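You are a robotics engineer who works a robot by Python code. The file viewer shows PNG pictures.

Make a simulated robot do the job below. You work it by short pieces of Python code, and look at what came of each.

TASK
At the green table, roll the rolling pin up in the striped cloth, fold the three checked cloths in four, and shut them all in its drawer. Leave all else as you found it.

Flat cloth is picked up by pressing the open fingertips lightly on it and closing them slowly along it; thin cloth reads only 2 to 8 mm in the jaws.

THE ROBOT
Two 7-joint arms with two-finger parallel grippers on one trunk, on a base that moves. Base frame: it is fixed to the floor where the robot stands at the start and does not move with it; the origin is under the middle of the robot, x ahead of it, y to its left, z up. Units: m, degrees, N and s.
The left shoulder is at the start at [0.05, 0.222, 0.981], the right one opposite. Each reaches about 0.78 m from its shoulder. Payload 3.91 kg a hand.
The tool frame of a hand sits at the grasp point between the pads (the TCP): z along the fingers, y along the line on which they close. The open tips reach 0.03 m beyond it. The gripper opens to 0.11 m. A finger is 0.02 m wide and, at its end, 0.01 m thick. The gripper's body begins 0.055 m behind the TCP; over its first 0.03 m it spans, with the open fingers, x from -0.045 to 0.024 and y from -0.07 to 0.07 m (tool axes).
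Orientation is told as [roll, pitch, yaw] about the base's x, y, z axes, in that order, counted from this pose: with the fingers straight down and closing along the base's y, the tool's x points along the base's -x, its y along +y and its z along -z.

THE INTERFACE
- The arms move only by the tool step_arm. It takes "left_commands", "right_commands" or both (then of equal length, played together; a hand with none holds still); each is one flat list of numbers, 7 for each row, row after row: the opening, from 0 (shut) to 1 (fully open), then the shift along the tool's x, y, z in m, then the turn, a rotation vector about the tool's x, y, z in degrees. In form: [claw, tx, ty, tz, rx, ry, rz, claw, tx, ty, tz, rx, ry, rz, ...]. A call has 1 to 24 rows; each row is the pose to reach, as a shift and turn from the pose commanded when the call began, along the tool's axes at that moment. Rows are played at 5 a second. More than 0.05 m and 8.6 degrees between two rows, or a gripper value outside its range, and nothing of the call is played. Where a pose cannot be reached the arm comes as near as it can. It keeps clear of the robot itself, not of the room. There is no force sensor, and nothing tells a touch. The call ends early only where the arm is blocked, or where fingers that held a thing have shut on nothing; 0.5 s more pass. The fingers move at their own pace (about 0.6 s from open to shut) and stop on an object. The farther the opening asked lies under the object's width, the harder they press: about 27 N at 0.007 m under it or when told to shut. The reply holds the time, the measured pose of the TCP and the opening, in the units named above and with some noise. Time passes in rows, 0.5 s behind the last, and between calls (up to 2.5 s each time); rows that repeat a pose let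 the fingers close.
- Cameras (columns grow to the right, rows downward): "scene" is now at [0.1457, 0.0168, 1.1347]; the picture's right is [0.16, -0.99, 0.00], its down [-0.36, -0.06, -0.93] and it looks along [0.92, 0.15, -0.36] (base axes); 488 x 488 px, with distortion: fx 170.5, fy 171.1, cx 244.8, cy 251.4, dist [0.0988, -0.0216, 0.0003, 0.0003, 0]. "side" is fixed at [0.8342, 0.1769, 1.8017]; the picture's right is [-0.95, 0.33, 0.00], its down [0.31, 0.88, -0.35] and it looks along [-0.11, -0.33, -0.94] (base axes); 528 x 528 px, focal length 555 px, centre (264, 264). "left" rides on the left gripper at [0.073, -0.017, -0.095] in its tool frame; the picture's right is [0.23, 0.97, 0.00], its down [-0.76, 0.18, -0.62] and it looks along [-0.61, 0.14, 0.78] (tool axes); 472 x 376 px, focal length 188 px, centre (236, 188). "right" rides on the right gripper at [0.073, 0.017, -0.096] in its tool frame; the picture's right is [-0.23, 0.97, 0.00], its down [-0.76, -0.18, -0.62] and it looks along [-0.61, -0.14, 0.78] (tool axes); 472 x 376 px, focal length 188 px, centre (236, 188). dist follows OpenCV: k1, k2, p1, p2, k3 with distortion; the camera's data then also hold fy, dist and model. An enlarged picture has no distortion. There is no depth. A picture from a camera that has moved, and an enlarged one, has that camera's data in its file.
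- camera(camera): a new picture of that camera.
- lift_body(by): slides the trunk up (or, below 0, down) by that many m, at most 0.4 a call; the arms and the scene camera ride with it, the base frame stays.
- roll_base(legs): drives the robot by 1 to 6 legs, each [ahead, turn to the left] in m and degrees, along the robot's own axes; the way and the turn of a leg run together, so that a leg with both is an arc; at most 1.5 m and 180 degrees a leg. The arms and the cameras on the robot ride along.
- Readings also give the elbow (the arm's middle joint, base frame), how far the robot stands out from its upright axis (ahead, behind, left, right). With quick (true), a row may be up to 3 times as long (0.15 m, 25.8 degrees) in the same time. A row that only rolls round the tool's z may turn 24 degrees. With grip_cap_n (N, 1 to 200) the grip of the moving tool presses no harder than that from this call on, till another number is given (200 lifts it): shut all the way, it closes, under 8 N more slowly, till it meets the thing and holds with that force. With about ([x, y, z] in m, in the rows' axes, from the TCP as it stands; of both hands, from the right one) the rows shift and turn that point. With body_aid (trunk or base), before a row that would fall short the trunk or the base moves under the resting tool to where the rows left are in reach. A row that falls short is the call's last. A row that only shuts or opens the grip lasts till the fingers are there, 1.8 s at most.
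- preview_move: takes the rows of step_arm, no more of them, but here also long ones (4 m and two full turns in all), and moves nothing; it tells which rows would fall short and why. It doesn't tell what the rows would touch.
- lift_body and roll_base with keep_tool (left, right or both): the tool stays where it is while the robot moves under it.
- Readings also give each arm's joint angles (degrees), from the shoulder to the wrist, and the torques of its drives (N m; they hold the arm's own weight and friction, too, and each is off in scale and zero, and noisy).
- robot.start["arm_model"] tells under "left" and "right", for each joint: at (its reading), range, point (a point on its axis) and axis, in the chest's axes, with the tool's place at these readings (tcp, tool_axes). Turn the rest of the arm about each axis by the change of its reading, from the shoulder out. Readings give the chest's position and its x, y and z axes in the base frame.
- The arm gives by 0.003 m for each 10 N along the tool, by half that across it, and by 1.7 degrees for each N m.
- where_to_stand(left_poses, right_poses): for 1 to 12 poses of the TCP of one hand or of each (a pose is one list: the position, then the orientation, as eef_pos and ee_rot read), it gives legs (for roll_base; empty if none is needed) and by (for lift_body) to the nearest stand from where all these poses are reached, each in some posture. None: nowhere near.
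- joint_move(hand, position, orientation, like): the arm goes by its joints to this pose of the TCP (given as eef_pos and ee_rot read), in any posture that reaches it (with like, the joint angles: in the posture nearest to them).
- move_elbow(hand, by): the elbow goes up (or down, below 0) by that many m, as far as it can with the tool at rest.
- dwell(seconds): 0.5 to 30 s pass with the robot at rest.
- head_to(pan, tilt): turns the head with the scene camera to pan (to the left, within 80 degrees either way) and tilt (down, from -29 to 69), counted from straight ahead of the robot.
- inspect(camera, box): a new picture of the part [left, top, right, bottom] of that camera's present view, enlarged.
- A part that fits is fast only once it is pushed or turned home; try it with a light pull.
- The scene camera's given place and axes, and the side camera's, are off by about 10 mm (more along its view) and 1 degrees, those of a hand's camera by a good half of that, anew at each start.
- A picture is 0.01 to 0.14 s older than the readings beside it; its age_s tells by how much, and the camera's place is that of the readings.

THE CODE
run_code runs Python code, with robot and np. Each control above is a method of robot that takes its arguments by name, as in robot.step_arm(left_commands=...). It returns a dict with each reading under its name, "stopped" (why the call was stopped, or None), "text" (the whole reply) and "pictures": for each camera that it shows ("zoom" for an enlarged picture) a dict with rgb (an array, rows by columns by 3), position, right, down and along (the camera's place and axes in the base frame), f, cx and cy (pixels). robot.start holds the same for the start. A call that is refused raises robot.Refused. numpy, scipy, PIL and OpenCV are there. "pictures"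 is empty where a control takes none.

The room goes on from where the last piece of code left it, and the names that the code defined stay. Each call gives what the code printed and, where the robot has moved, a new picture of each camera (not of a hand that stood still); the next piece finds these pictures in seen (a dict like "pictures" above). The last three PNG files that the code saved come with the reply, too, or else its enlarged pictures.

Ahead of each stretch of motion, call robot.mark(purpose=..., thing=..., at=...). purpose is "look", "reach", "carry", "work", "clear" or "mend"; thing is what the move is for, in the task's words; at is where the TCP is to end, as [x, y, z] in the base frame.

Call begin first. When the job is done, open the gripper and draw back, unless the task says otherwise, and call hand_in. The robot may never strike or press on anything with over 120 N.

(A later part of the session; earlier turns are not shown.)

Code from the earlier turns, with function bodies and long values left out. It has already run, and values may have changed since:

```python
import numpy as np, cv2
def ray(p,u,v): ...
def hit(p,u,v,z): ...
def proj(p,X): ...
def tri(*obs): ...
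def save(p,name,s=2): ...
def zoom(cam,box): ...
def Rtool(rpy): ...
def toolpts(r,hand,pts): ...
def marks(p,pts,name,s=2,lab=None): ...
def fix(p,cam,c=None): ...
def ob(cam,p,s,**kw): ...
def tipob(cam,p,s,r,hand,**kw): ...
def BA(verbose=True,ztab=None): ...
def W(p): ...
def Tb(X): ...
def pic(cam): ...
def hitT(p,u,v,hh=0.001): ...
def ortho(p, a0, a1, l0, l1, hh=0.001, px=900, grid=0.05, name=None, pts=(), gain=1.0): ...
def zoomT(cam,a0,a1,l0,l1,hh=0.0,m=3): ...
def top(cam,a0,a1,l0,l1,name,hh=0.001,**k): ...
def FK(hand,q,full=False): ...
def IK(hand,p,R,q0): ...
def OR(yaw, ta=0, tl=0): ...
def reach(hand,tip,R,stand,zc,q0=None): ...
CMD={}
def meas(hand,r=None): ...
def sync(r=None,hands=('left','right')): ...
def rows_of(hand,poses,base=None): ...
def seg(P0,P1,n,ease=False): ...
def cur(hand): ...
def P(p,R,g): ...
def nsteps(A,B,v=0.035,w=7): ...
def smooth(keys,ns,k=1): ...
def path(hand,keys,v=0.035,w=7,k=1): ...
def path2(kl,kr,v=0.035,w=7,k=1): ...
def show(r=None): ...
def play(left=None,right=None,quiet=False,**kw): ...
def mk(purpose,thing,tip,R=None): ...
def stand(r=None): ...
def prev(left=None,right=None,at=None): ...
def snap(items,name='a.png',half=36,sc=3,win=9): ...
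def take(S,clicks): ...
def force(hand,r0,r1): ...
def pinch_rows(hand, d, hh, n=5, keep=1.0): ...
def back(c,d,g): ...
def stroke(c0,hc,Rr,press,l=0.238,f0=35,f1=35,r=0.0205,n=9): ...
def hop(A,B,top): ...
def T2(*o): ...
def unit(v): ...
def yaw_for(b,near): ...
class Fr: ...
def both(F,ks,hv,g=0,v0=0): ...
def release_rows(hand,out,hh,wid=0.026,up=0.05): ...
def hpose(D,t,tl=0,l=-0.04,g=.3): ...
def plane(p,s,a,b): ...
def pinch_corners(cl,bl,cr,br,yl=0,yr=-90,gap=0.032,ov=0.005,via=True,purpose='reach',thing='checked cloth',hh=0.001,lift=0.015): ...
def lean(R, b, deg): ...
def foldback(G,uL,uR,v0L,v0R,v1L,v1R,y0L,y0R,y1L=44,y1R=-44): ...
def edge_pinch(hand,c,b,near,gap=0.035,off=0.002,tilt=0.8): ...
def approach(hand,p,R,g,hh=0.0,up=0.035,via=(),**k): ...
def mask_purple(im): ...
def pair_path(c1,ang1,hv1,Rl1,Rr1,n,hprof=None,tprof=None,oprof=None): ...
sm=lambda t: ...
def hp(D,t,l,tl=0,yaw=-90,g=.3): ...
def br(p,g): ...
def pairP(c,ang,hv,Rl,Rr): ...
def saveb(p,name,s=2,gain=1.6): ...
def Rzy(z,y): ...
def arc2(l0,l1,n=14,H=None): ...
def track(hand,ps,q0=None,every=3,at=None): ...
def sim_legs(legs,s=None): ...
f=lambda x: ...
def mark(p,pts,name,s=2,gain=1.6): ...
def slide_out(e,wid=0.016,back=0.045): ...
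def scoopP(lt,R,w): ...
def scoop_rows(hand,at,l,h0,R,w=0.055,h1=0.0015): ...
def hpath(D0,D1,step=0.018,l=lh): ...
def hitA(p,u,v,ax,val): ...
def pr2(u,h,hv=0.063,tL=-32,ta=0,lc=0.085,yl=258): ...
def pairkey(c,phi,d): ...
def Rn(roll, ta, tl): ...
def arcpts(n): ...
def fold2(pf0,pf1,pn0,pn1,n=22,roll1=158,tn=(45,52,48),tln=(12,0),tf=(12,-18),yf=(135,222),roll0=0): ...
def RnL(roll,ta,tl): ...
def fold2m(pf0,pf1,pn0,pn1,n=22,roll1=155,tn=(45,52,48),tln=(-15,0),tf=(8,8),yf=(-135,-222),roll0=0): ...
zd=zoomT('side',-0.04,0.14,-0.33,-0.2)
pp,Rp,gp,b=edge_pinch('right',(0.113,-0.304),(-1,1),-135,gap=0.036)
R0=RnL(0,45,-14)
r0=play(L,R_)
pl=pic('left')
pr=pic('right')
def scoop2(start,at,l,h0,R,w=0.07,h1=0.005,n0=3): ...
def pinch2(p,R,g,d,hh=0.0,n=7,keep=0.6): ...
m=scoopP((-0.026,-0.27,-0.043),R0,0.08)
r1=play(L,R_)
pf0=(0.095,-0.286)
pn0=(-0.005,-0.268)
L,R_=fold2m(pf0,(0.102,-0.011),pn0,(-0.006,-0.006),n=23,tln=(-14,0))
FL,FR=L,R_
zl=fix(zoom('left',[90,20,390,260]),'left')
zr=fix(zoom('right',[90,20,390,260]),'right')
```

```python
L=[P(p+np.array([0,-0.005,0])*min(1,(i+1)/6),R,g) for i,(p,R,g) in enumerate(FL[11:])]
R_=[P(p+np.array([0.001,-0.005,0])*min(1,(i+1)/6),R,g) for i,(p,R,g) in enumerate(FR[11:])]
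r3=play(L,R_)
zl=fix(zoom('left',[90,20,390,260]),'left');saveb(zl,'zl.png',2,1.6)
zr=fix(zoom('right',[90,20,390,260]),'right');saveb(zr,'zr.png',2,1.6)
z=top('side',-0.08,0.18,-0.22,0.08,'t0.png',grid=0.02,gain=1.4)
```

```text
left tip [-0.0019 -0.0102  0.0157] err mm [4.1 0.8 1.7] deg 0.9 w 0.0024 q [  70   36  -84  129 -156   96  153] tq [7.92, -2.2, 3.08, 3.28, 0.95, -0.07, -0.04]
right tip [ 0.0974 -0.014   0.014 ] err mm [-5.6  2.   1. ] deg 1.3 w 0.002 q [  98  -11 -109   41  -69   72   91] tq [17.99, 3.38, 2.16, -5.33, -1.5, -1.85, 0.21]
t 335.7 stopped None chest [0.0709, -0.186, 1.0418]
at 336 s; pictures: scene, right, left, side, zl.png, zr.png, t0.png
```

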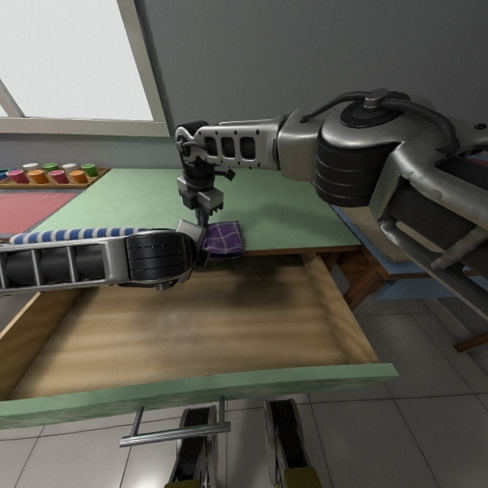

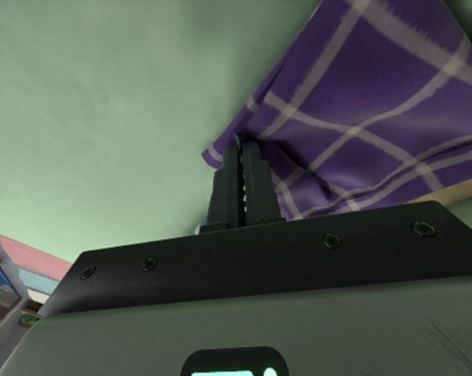

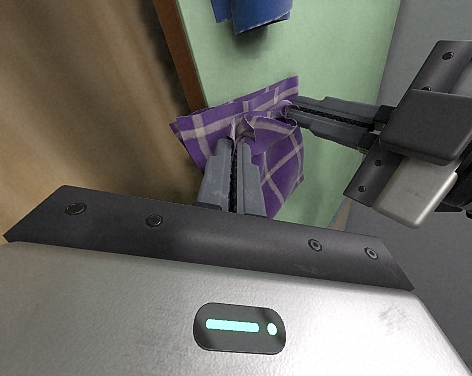

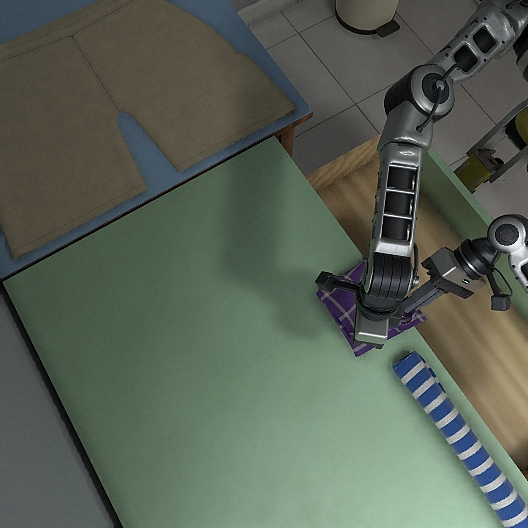

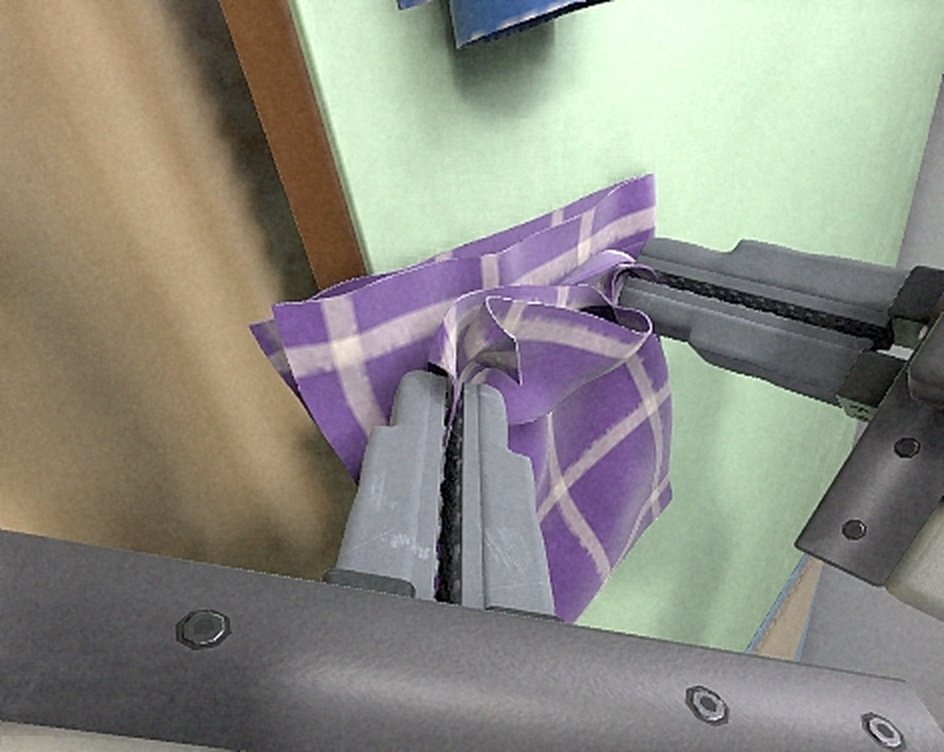

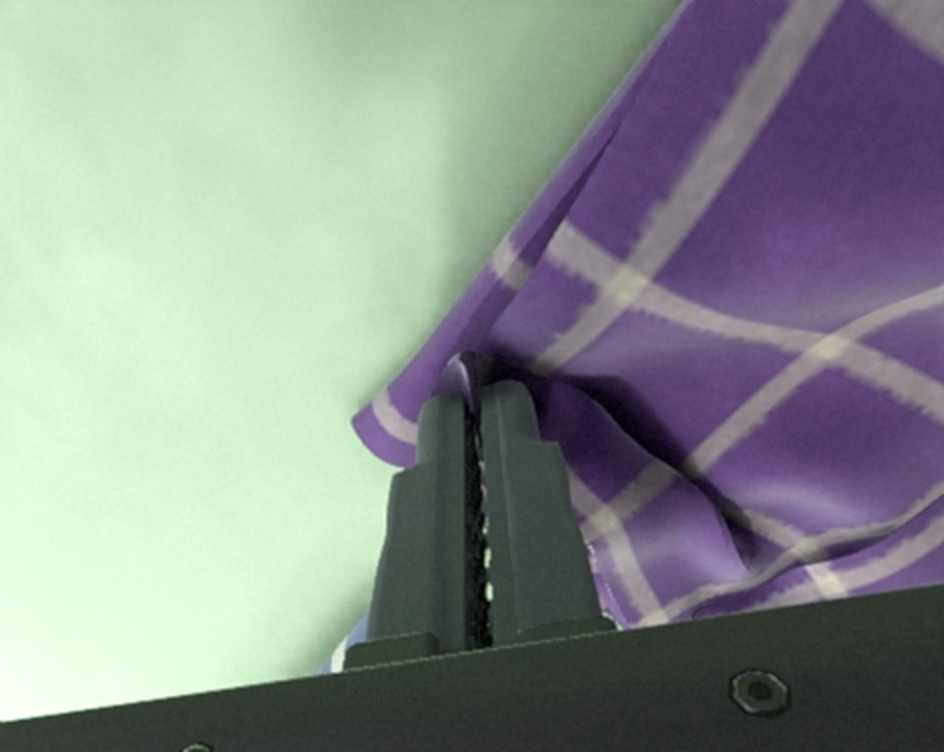

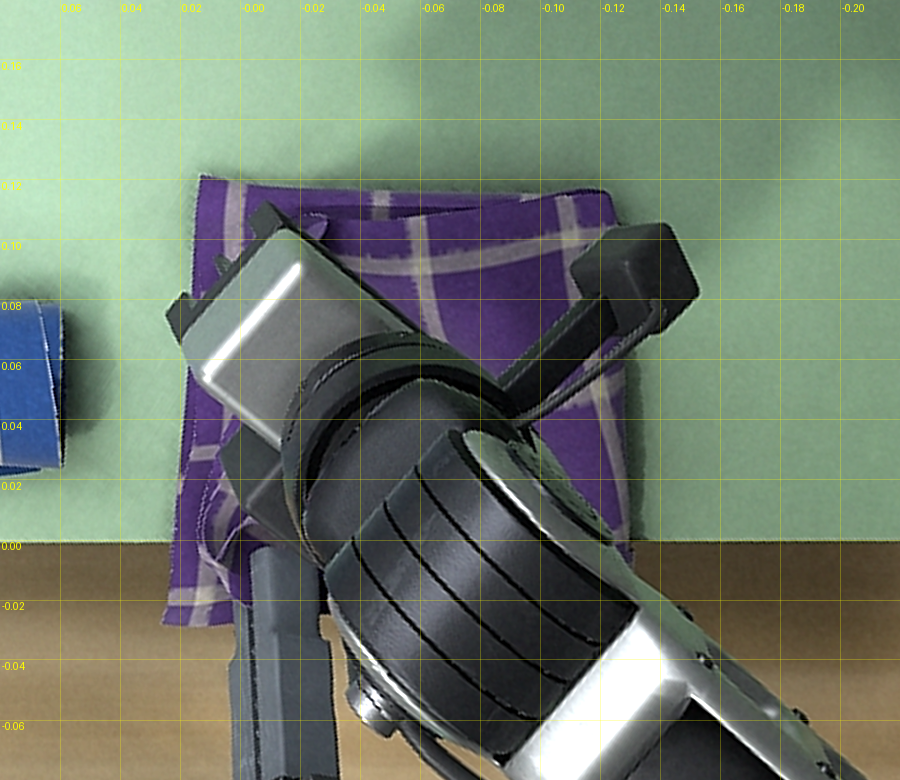

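```python
def RnR(roll,ta,tl): return Rn(roll,ta,tl)
pR,RR,_=cur('right');pL,RL,_=cur('left');out=unit([1,1,0])
q=pR+[-0.005,0.009,-0.002]
relR=[P(q,RR,0),P(q+out*0.005,RR,0.012/0.11),P(q+out*0.010,RR,0.022/0.11),P(q+out*0.020+[0,0,0.006],RR,0.022/0.11),P(q+out*0.028+[0,0,0.02],RR,0.022/0.11),P(q+out*0.028+[0,0,0.042],RR,0.022/0.11)]
e=P(pL+[0.002,0.009,0],RL,0)
relL=[e,e,e]+slide_out(e)[1:]
for rl,rr in((170,175),(165,170)):
    RL1=RnL(rl,42,-10);RR1=RnR(rr,42,10)
    sl=scoopP((-0.04,0.0,-0.035),RL1,0.075);sr=scoopP((-0.04,-0.11,-0.035),RR1,0.075)
    Ls=relL+smooth([relL[-1],sl],[5]);Rs=relR+smooth([relR[-1],P((0.04,-0.09,0.07),OR(-245,20,8),0.4),P((-0.03,-0.11,0.04),RR1,0.6),sr],[5,5,3])
    Ls+=scoop2(sl,-0.01,0.0,-0.035,RL1);Rs+=scoop2(sr,-0.01,-0.11,-0.035,RR1)
    ks=[(-0.012,0.04,40),(-0.02,0.08,35),(-0.03,0.12,30),(-0.025,0.06,26),(-0.02,-0.015,22),(-0.06,-0.07,20),(-0.10,-0.11,19),(-0.138,-0.133,18)]
    Ls+=[P((a,0.0,h),RnL(rl,t,-10),0) for a,h,t in ks];Rs+=[P((a,-0.11,h),RnR(rr,t,10),0) for a,h,t in ks]
    print(rl,rr);track('left',Ls,every=4);track('right',Rs,every=4)
```

```text
170 175
0 [  70.   37.  -84.  130. -155.   95.  152.] 0.0 elbow [-0.18   0.286  0.14 ] wrist [-0.168 -0.002  0.161]
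4 [  70.   37.  -83.  129. -154.   95.  151.] 0.0 elbow [-0.177  0.282  0.142] wrist [-0.163 -0.005  0.166]
8 [  71.   38.  -80.  136. -149.   99.  155.] 0.0 elbow [-0.179  0.287  0.145] wrist [-0.189  0.002  0.188]
12 [  62.   44.  -77.  131. -150.   81.  160.] 0.0 elbow [-0.21   0.314  0.122] wrist [-0.158  0.032  0.152]
16 [  64.   43.  -76.  125. -146.   79.  157.] 0.0 elbow [-0.203  0.31   0.128] wrist [-0.13   0.032  0.16 ]
20 [  66.   44.  -74.  129. -144.   82.  157.] 0.0 elbow [-0.204  0.314  0.136] wrist [-0.142  0.035  0.178]
24 [  64.   45.  -75.  131. -146.   81.  159.] 0.0 elbow [-0.21   0.319  0.131] wrist [-0.154  0.038  0.167]
28 [  74.   42.  -66.  125. -116.   92.  154.] 0.0 elbow [-0.186  0.305  0.167] wrist [-0.12   0.038  0.255]
32 [  48.   47.  -83.  133. -144.   80.  164.] 0.0 elbow [-0.249  0.323  0.079] wrist [-0.205  0.038  0.073]
0 [  98.  -12. -110.   41.  -69.   71.   92.] 0.0 elbow [-0.131 -0.245  0.258] wrist [ 0.067 -0.037  0.227]
4 [ 93. -22. -90.  19. -87.  80.  83.] 3.9 elbow [-0.148 -0.194  0.236] wrist [ 0.083 -0.021  0.246]
5 [ 95. -22. -90.  19. -86.  82.  83.] 4.8 elbow [-0.149 -0.194  0.247] wrist [ 0.082 -0.021  0.268]
8 [ 98.   6. -92.  73. -92.  77. 123.] 0.0 elbow [-0.122 -0.336  0.265] wrist [ 0.014 -0.081  0.273]
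12 [  99.   22.  -95.  108. -111.   74.  161.] 0.0 elbow [-0.138 -0.419  0.267] wrist [-0.092 -0.134  0.248]
16 [  68.   24.  -78.  125. -148.   94.  171.] 0.0 elbow [-0.157 -0.429  0.124] wrist [-0.169 -0.147  0.184]
20 [  66.   25.  -81.  118. -151.   86.  169.] 0.0 elbow [-0.162 -0.43   0.113] wrist [-0.139 -0.145  0.15 ]
24 [  69.   24.  -78.  118. -147.   88.  167.] 0.0 elbow [-0.156 -0.429  0.126] wrist [-0.135 -0.146  0.175]
28 [  68.   25.  -79.  121. -149.   90.  169.] 0.0 elbow [-0.159 -0.432  0.121] wrist [-0.15  -0.148  0.17 ]
32 [  75.   22.  -69.  121. -130.   99.  167.] 0.0 elbow [-0.142 -0.42   0.159] wrist [-0.144 -0.148  0.257]
36 [  60.   25.  -77.  116. -134.   89.  167.] 0.0 elbow [-0.175 -0.43   0.087] wrist [-0.134 -0.148  0.134]
38 [  44.   25.  -80.  123. -149.   91.  171.] 0.0 elbow [-0.222 -0.433  0.027] wrist [-0.205 -0.148  0.073]
165 170
0 [  70.   37.  -84.  130. -155.   95.  152.] 0.0 elbow [-0.18   0.286  0.14 ] wrist [-0.168 -0.002  0.161]
4 [  70.   37.  -83.  129. -154.   95.  151.] 0.0 elbow [-0.177  0.282  0.142] wrist [-0.163 -0.005  0.166]
8 [  71.   38.  -80.  136. -149.   99.  154.] 0.0 elbow [-0.178  0.287  0.146] wrist [-0.189  0.002  0.188]
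12 [  63.   44.  -79.  131. -149.   81.  156.] 0.0 elbow [-0.207  0.312  0.125] wrist [-0.159  0.029  0.151]
16 [  66.   43.  -77.  125. -146.   79.  153.] 0.0 elbow [-0.2    0.308  0.132] wrist [-0.131  0.029  0.16 ]
20 [  67.   44.  -76.  129. -143.   81.  153.] 0.0 elbow [-0.202  0.314  0.14 ] wrist [-0.143  0.034  0.178]
24 [  65.   45.  -77.  131. -146.   81.  154.] 0.0 elbow [-0.209  0.319  0.135] wrist [-0.154  0.038  0.167]
28 [  75.   42.  -67.  125. -115.   91.  149.] 0.0 elbow [-0.186  0.307  0.172] wrist [-0.12   0.038  0.255]
32 [  49.   47.  -85.  133. -144.   79.  160.] 0.0 elbow [-0.246  0.324  0.082] wrist [-0.205  0.038  0.073]
0 [  98.  -12. -110.   41.  -69.   71.   92.] 0.0 elbow [-0.131 -0.245  0.258] wrist [ 0.067 -0.037  0.227]
4 [ 93. -22. -90.  19. -87.  80.  83.] 3.9 elbow [-0.148 -0.194  0.236] wrist [ 0.083 -0.021  0.246]
5 [ 95. -22. -90.  19. -86.  82.  83.] 4.8 elbow [-0.149 -0.194  0.247] wrist [ 0.082 -0.021  0.268]
8 [ 98.   6. -92.  73. -92.  77. 123.] 0.0 elbow [-0.122 -0.336  0.265] wrist [ 0.014 -0.081  0.273]
12 [  99.   22.  -95.  108. -111.   74.  159.] 0.0 elbow [-0.138 -0.418  0.268] wrist [-0.093 -0.134  0.248]
16 [  75.   25.  -84.  125. -144.   91.  171.] 0.0 elbow [-0.149 -0.432  0.152] wrist [-0.169 -0.146  0.184]
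20 [  72.   25.  -87.  117. -148.   83.  169.] 0.0 elbow [-0.152 -0.43   0.139] wrist [-0.14  -0.142  0.15 ]
24 [  75.   25.  -84.  118. -145.   85.  167.] 0.0 elbow [-0.149 -0.431  0.152] wrist [-0.135 -0.143  0.175]
28 [  74.   26.  -85.  121. -146.   87.  169.] 0.0 elbow [-0.151 -0.435  0.148] wrist [-0.151 -0.147  0.17 ]
32 [  81.   24.  -75.  121. -126.   94.  166.] 0.0 elbow [-0.14  -0.428  0.187] wrist [-0.144 -0.148  0.257]
36 [  66.   26.  -83.  116. -131.   85.  166.] 0.0 elbow [-0.164 -0.434  0.112] wrist [-0.134 -0.148  0.134]
38 [  50.   26.  -86.  123. -146.   88.  171.] 0.0 elbow [-0.204 -0.436  0.049] wrist [-0.205 -0.148  0.073]
at 336 s; pictures: none, as the robot has not moved
```

```python
ra=lambda t:OR(-222,t,t)
relR=[P(q,ra(10),0),P(q+out*0.005,ra(12),0.012/0.11),P(q+out*0.010+[0,0,0.001],ra(14),0.022/0.11),P(q+out*0.019+[0,0,0.007],ra(16),0.022/0.11),P(q+out*0.025+[0,0,0.02],ra(17),0.022/0.11),P(q+out*0.018+[0,0,0.045],ra(17),0.022/0.11)]
RL1=RnL(168,42,-10);RR1=RnR(168,42,10)
sl=scoopP((-0.05,0.003,-0.035),RL1,0.075);sr=scoopP((-0.05,-0.105,-0.035),RR1,0.075)
so=slide_out(e,wid=0.018,back=0.042)
Ls=[e,e,e,e]+so[1:];Ls+=smooth([Ls[-1],P((-0.05,0.003,0.03),RL1,0.5),sl],[3,4])
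Rs=relR+smooth([relR[-1],P((0.06,-0.10,0.075),OR(-238,18,10),0.3),P((-0.025,-0.108,0.04),RR1,0.6),sr],[4,5,3])
print(len(Ls),len(Rs))
Ls=Ls+[Ls[-1]]*(len(Rs)-len(Ls))
t=prev(Ls,Rs)
if 'every row' in t:
    mk('clear','purple checked cloth',sr[0],RR1)
    r4=play(Ls,Rs);print(r4['left_elbow'],r4['right_elbow'])
    z=top('side',-0.08,0.18,-0.22,0.08,'t0.png',grid=0.02,gain=1.4)
    zl=fix(zoom('left',[90,20,390,260]),'left');saveb(zl,'zl.png',2,1.6)
    zr=fix(zoom('right',[90,20,390,260]),'right');saveb(zr,'zr.png',2,1.6)
```

```text
16 18
every row is in reach
left tip [-0.0237 -0.0045 -0.0095] err mm [-0.   0.2 -0.1] deg 0.2 w 0.0755 q [  62   45  -78  133 -150   82  160] tq [9.39, 0.7, 4.68, 1.56, -0.57, -0.35, -0.07]
right tip [-0.0233 -0.0972 -0.009 ] err mm [0.3 0.1 0.4] deg 0.4 w 0.0751 q [  74   23  -90  122 -149   87  173] tq [11.25, -1.0, 5.25, 1.35, -0.61, -0.11, 0.06]
t 339.9 stopped None chest [0.071, -0.1858, 1.0422]
[0.222, 0.278, 0.941] [0.454, -0.429, 0.964]
at 340 s; pictures: scene, right, left, side, t0.png, zl.png, zr.png
```

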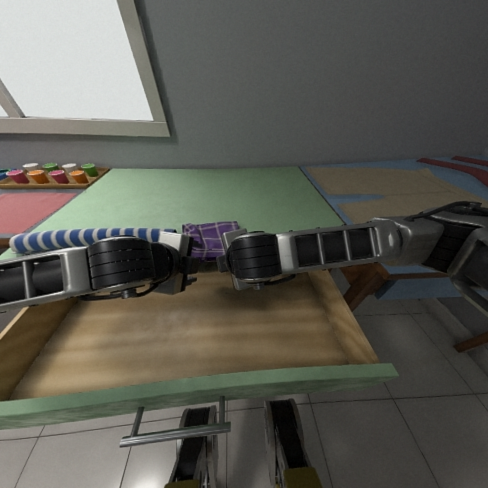

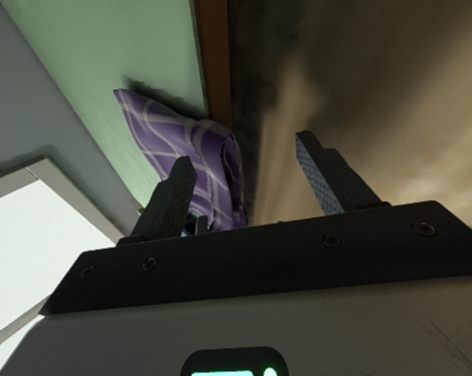

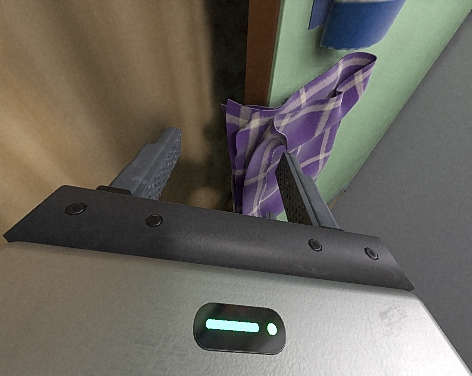

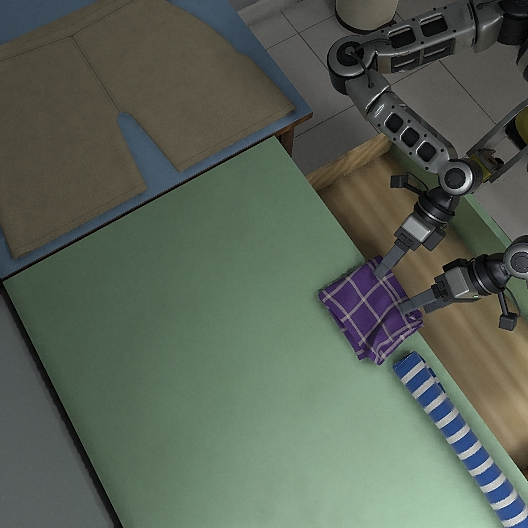

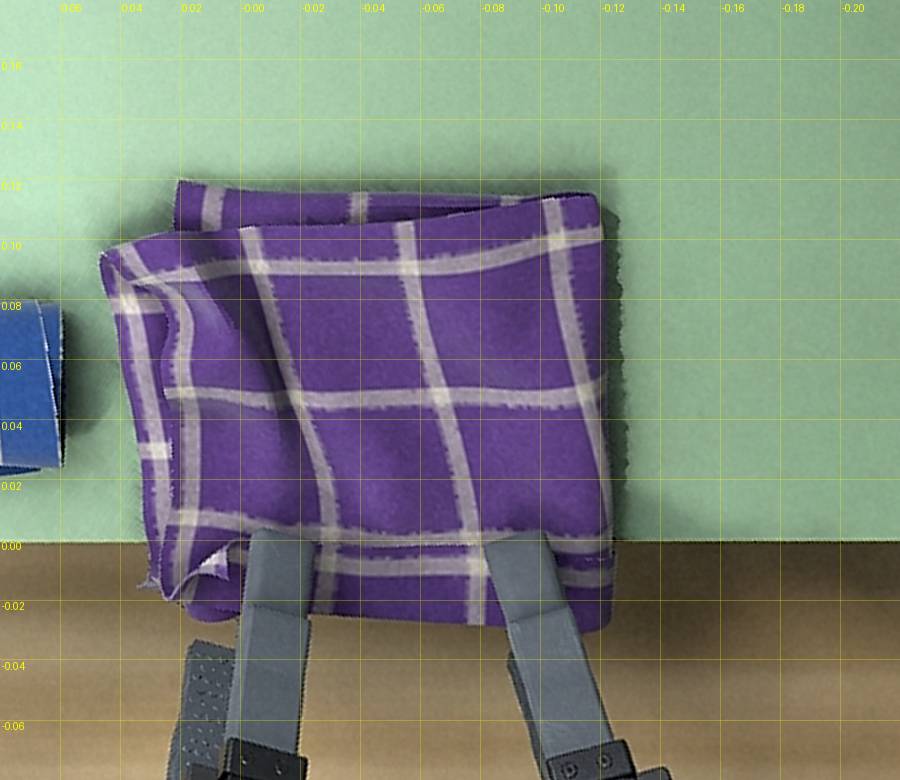

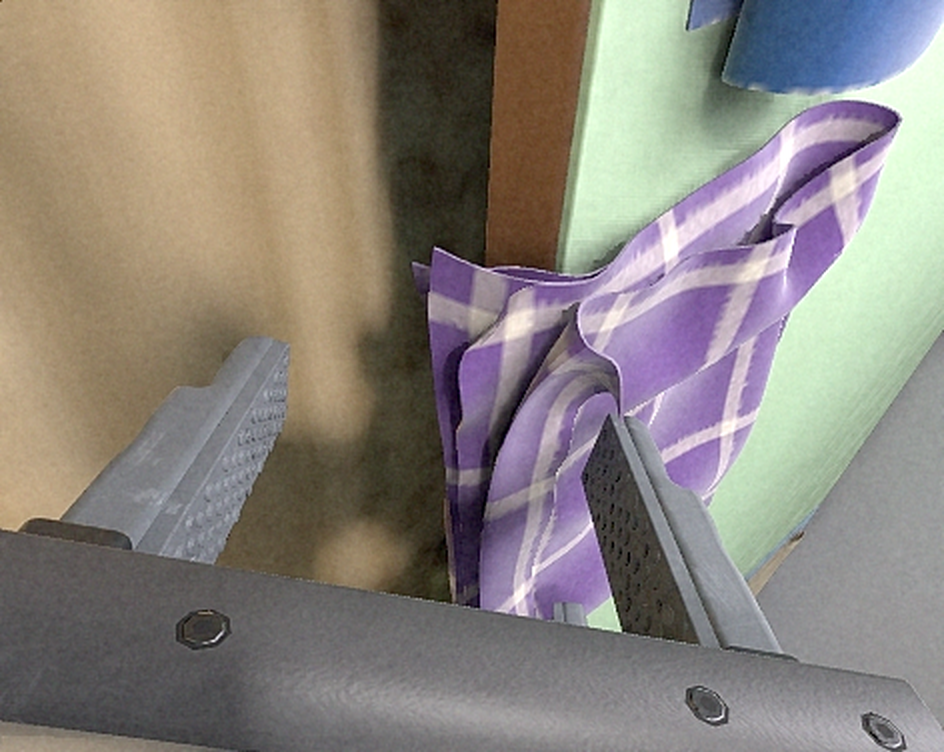

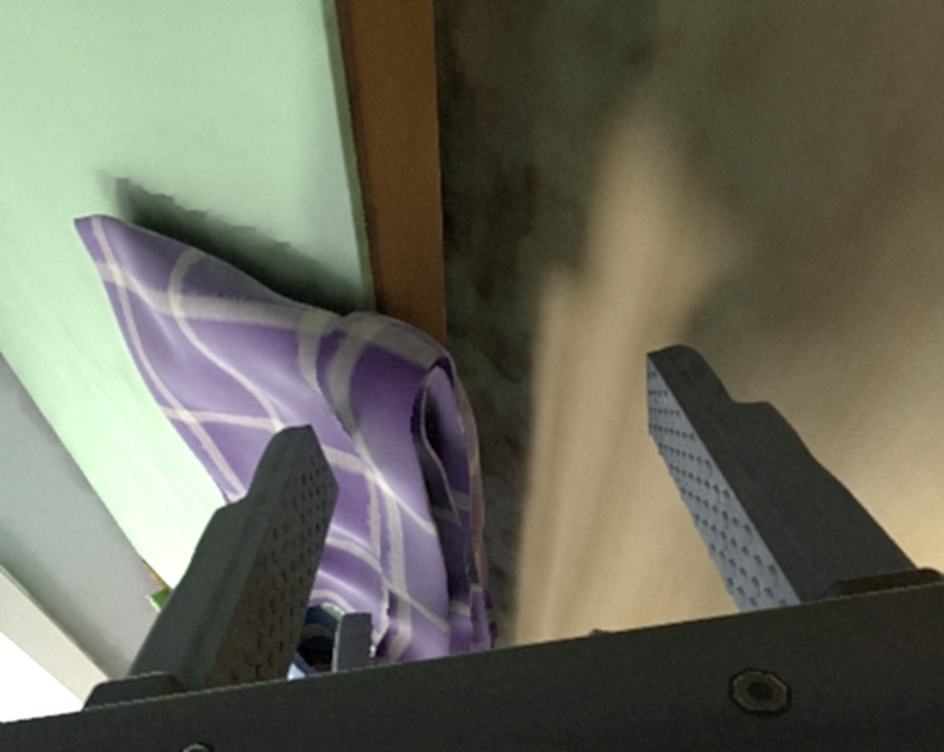

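```python
zd=zoomT('side',-0.04,0.05,-0.13,0.045);saveb(zd,'zd.png',2,1.6)
zs=zoomT('scene',-0.03,0.12,-0.13,0.045);saveb(zs,'zs.png',2,1.6)
zl=fix(zoom('left',[205,90,335,220]),'left');saveb(zl,'zl.png',2,1.4)
```

```text
at 340 s; pictures: zd.png, zs.png, zl.png
```

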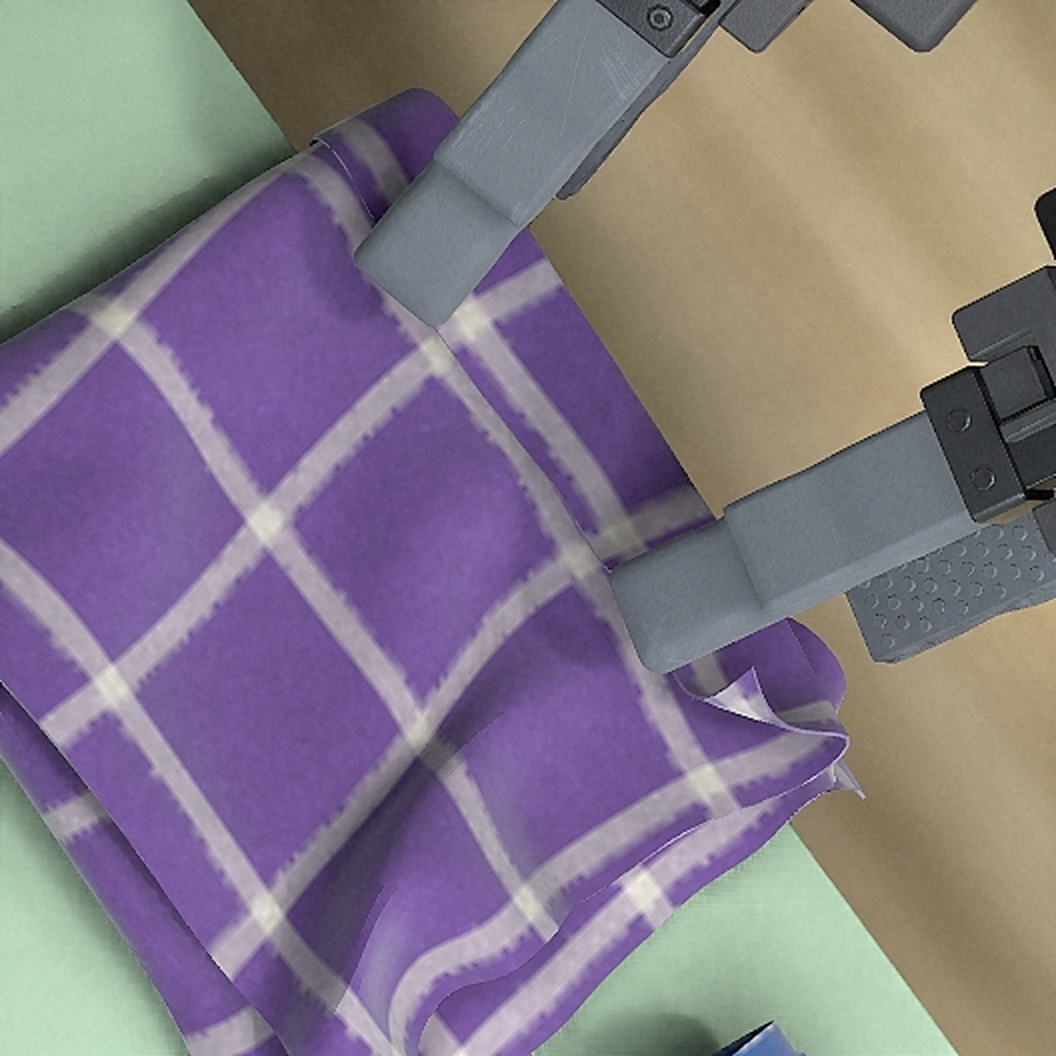

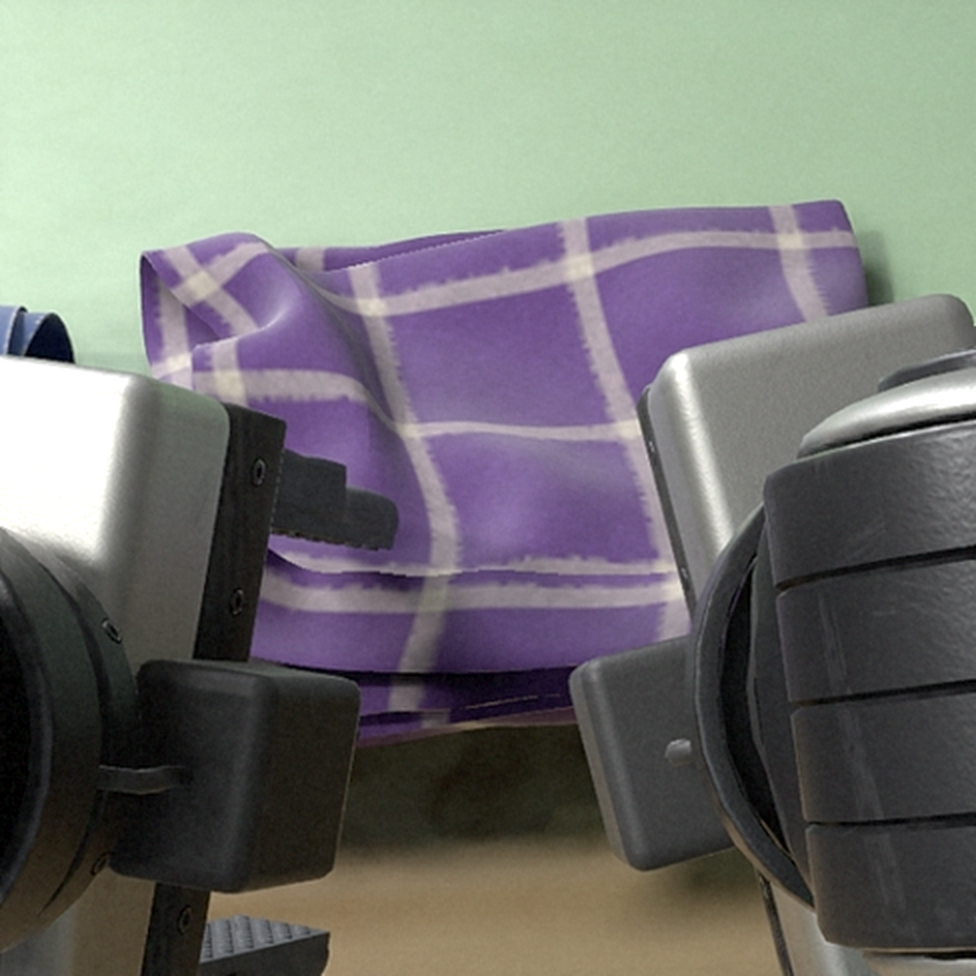

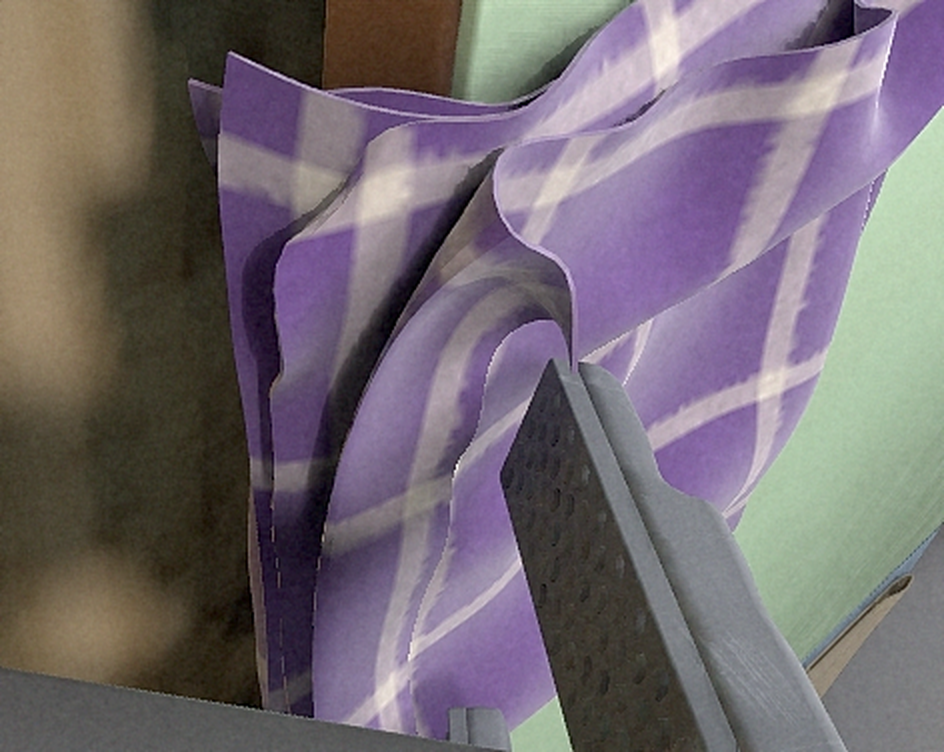

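```python
L=scoop2(cur('left'),-0.0085,0.009,-0.03,RL1,w=0.085,h1=0.008,n0=3)
R_=scoop2(cur('right'),-0.0085,-0.102,-0.03,RR1,w=0.08,h1=0.008,n0=3)
t=prev(L,R_)
mk('reach','purple checked cloth',R_[-1][0],RR1)
r5=play(L,R_);print(force('left',r4,r5),force('right',r4,r5))
zl=fix(zoom('left',[150,70,330,210]),'left');saveb(zl,'zl.png',2,1.4)
zr=fix(zoom('right',[150,70,330,210]),'right');saveb(zr,'zr.png',2,1.5)
z=top('side',-0.08,0.18,-0.22,0.08,'t0.png',grid=0.02,gain=1.4)
```

```text
every row is in reach
left tip [-0.0076  0.0078  0.0124] err mm [-0.1 -0.8  3.4] deg 0.8 w 0.0041 q [  65   48  -75  132 -145   80  156] tq [6.95, 3.36, 2.45, 0.76, 0.44, 0.52, -0.09]
right tip [-0.0076 -0.1014  0.0102] err mm [-0.1  0.3  1.2] deg 0.5 w 0.0054 q [  73   24  -85  121 -147   88  167] tq [10.94, -0.34, 4.63, 0.83, -0.31, 0.29, 0.08]
t 342.8 stopped None chest [0.0707, -0.1861, 1.0411]
[ 3.2078 -5.4311  4.2734] [-0.3405  1.2817  1.3151]
at 343 s; pictures: scene, right, left, side, zl.png, zr.png, t0.png
```

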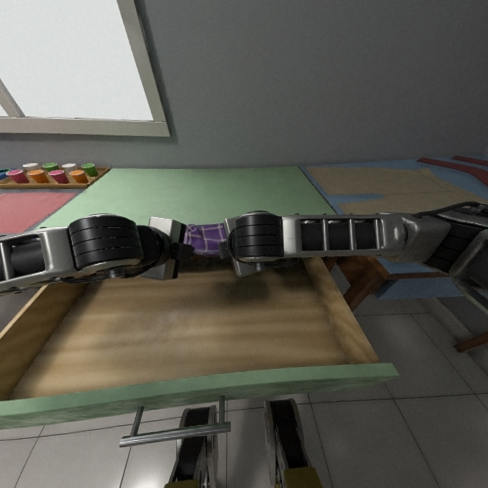

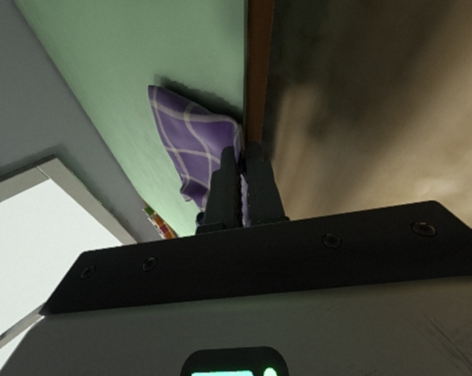

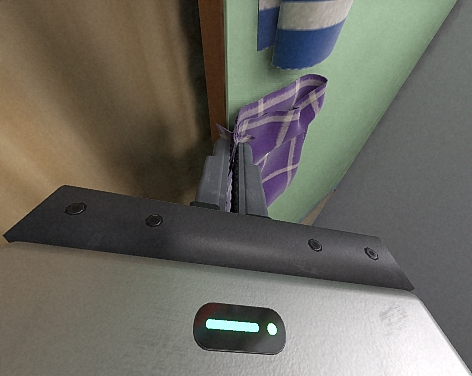

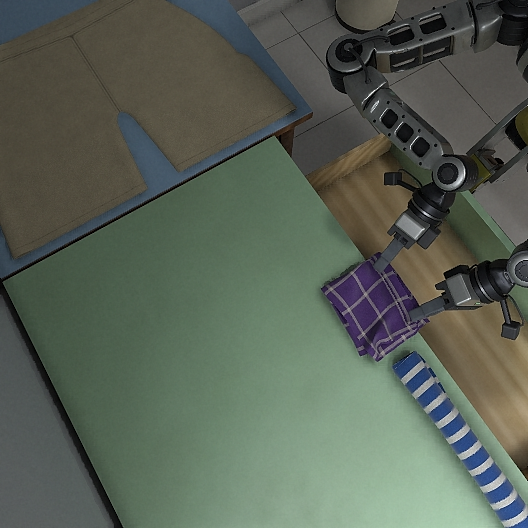

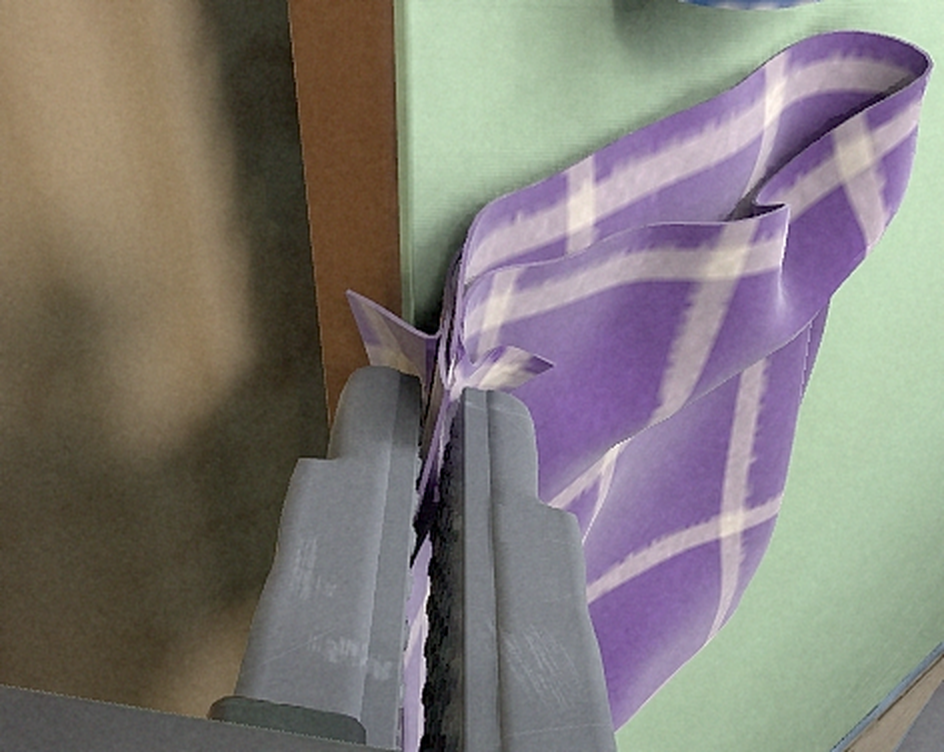

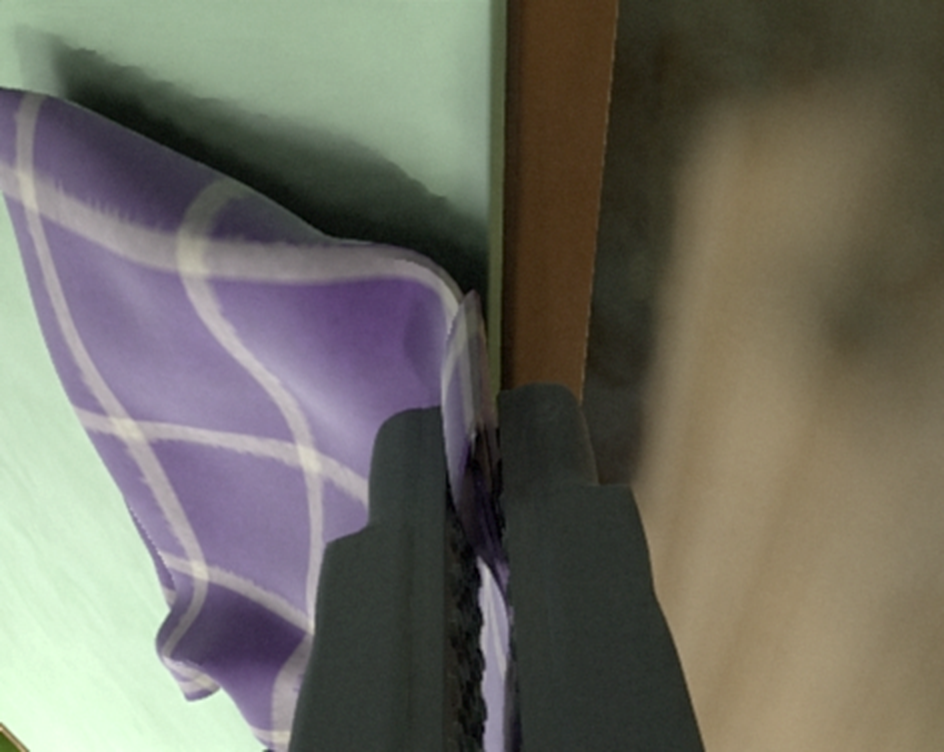

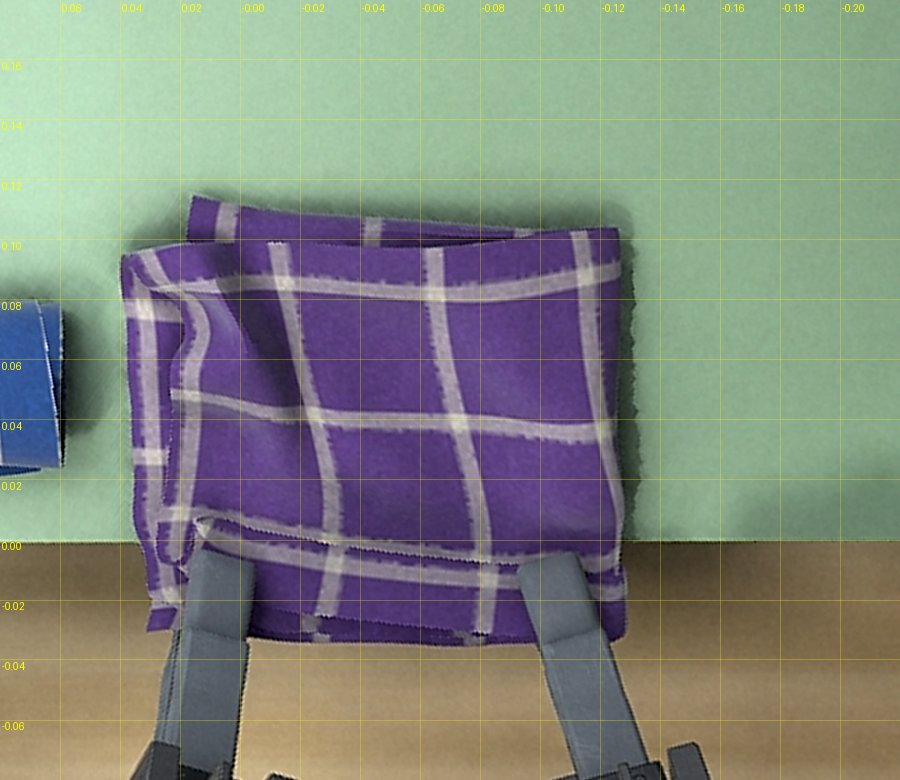

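```python
lL=cur('left')[0][1];lR=cur('right')[0][1]
def pk(a,h,t,dl=0,rl=168,rr=168): return P((a,lL+dl,h),RnL(rl,t,-10),0),P((a,lR+dl,h),RnR(rr,t,10),0)
ks=[(-0.012,0.04,38),(-0.024,0.078,32),(-0.042,0.10,27),(-0.05,0.085,24),(-0.035,0.04,21),(-0.021,0.005,20)]
K=[pk(*k) for k in ks]
L,R_=path2([k[0] for k in K],[k[1] for k in K],v=0.022)
print(len(L));t=prev(L,R_)
mk('carry','purple checked cloth',(-0.138,lR,-0.134),RnR(168,18,10))
r6=play(L,R_);print(Tb(r6['left_elbow']),Tb(r6['right_elbow']))
zs=zoomT('scene',-0.03,0.0,-0.16,0.08,hh=-0.06,m=25);saveb(zs,'zs.png',2,1.8)
zl=fix(zoom('left',[90,20,390,260]),'left');saveb(zl,'zl.png',2,1.6)
zr=fix(zoom('right',[90,20,390,260]),'right');saveb(zr,'zr.png',2,1.8)
```

```text
12
every row is in reach
left tip [-0.0213  0.0078  0.005 ] err mm [-0.3 -0.9 -0. ] deg 0.3 w 0.0034 q [  69   43  -69  120 -116   87  148] tq [9.91, 1.31, 4.69, 0.37, -0.41, 0.05, -0.01]
right tip [-0.0207 -0.1017  0.0049] err mm [ 0.3 -0.  -0.1] deg 0.1 w 0.0048 q [  73   22  -75  110 -121   90  158] tq [13.27, 0.24, 5.94, 1.42, -0.23, 0.14, 0.11]
t 345.6 stopped None chest [0.0709, -0.1859, 1.0432]
[-0.1959  0.3109  0.148 ] [-0.145  -0.4174  0.147 ]
at 346 s; pictures: scene, right, left, side, zs.png, zl.png, zr.png
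```

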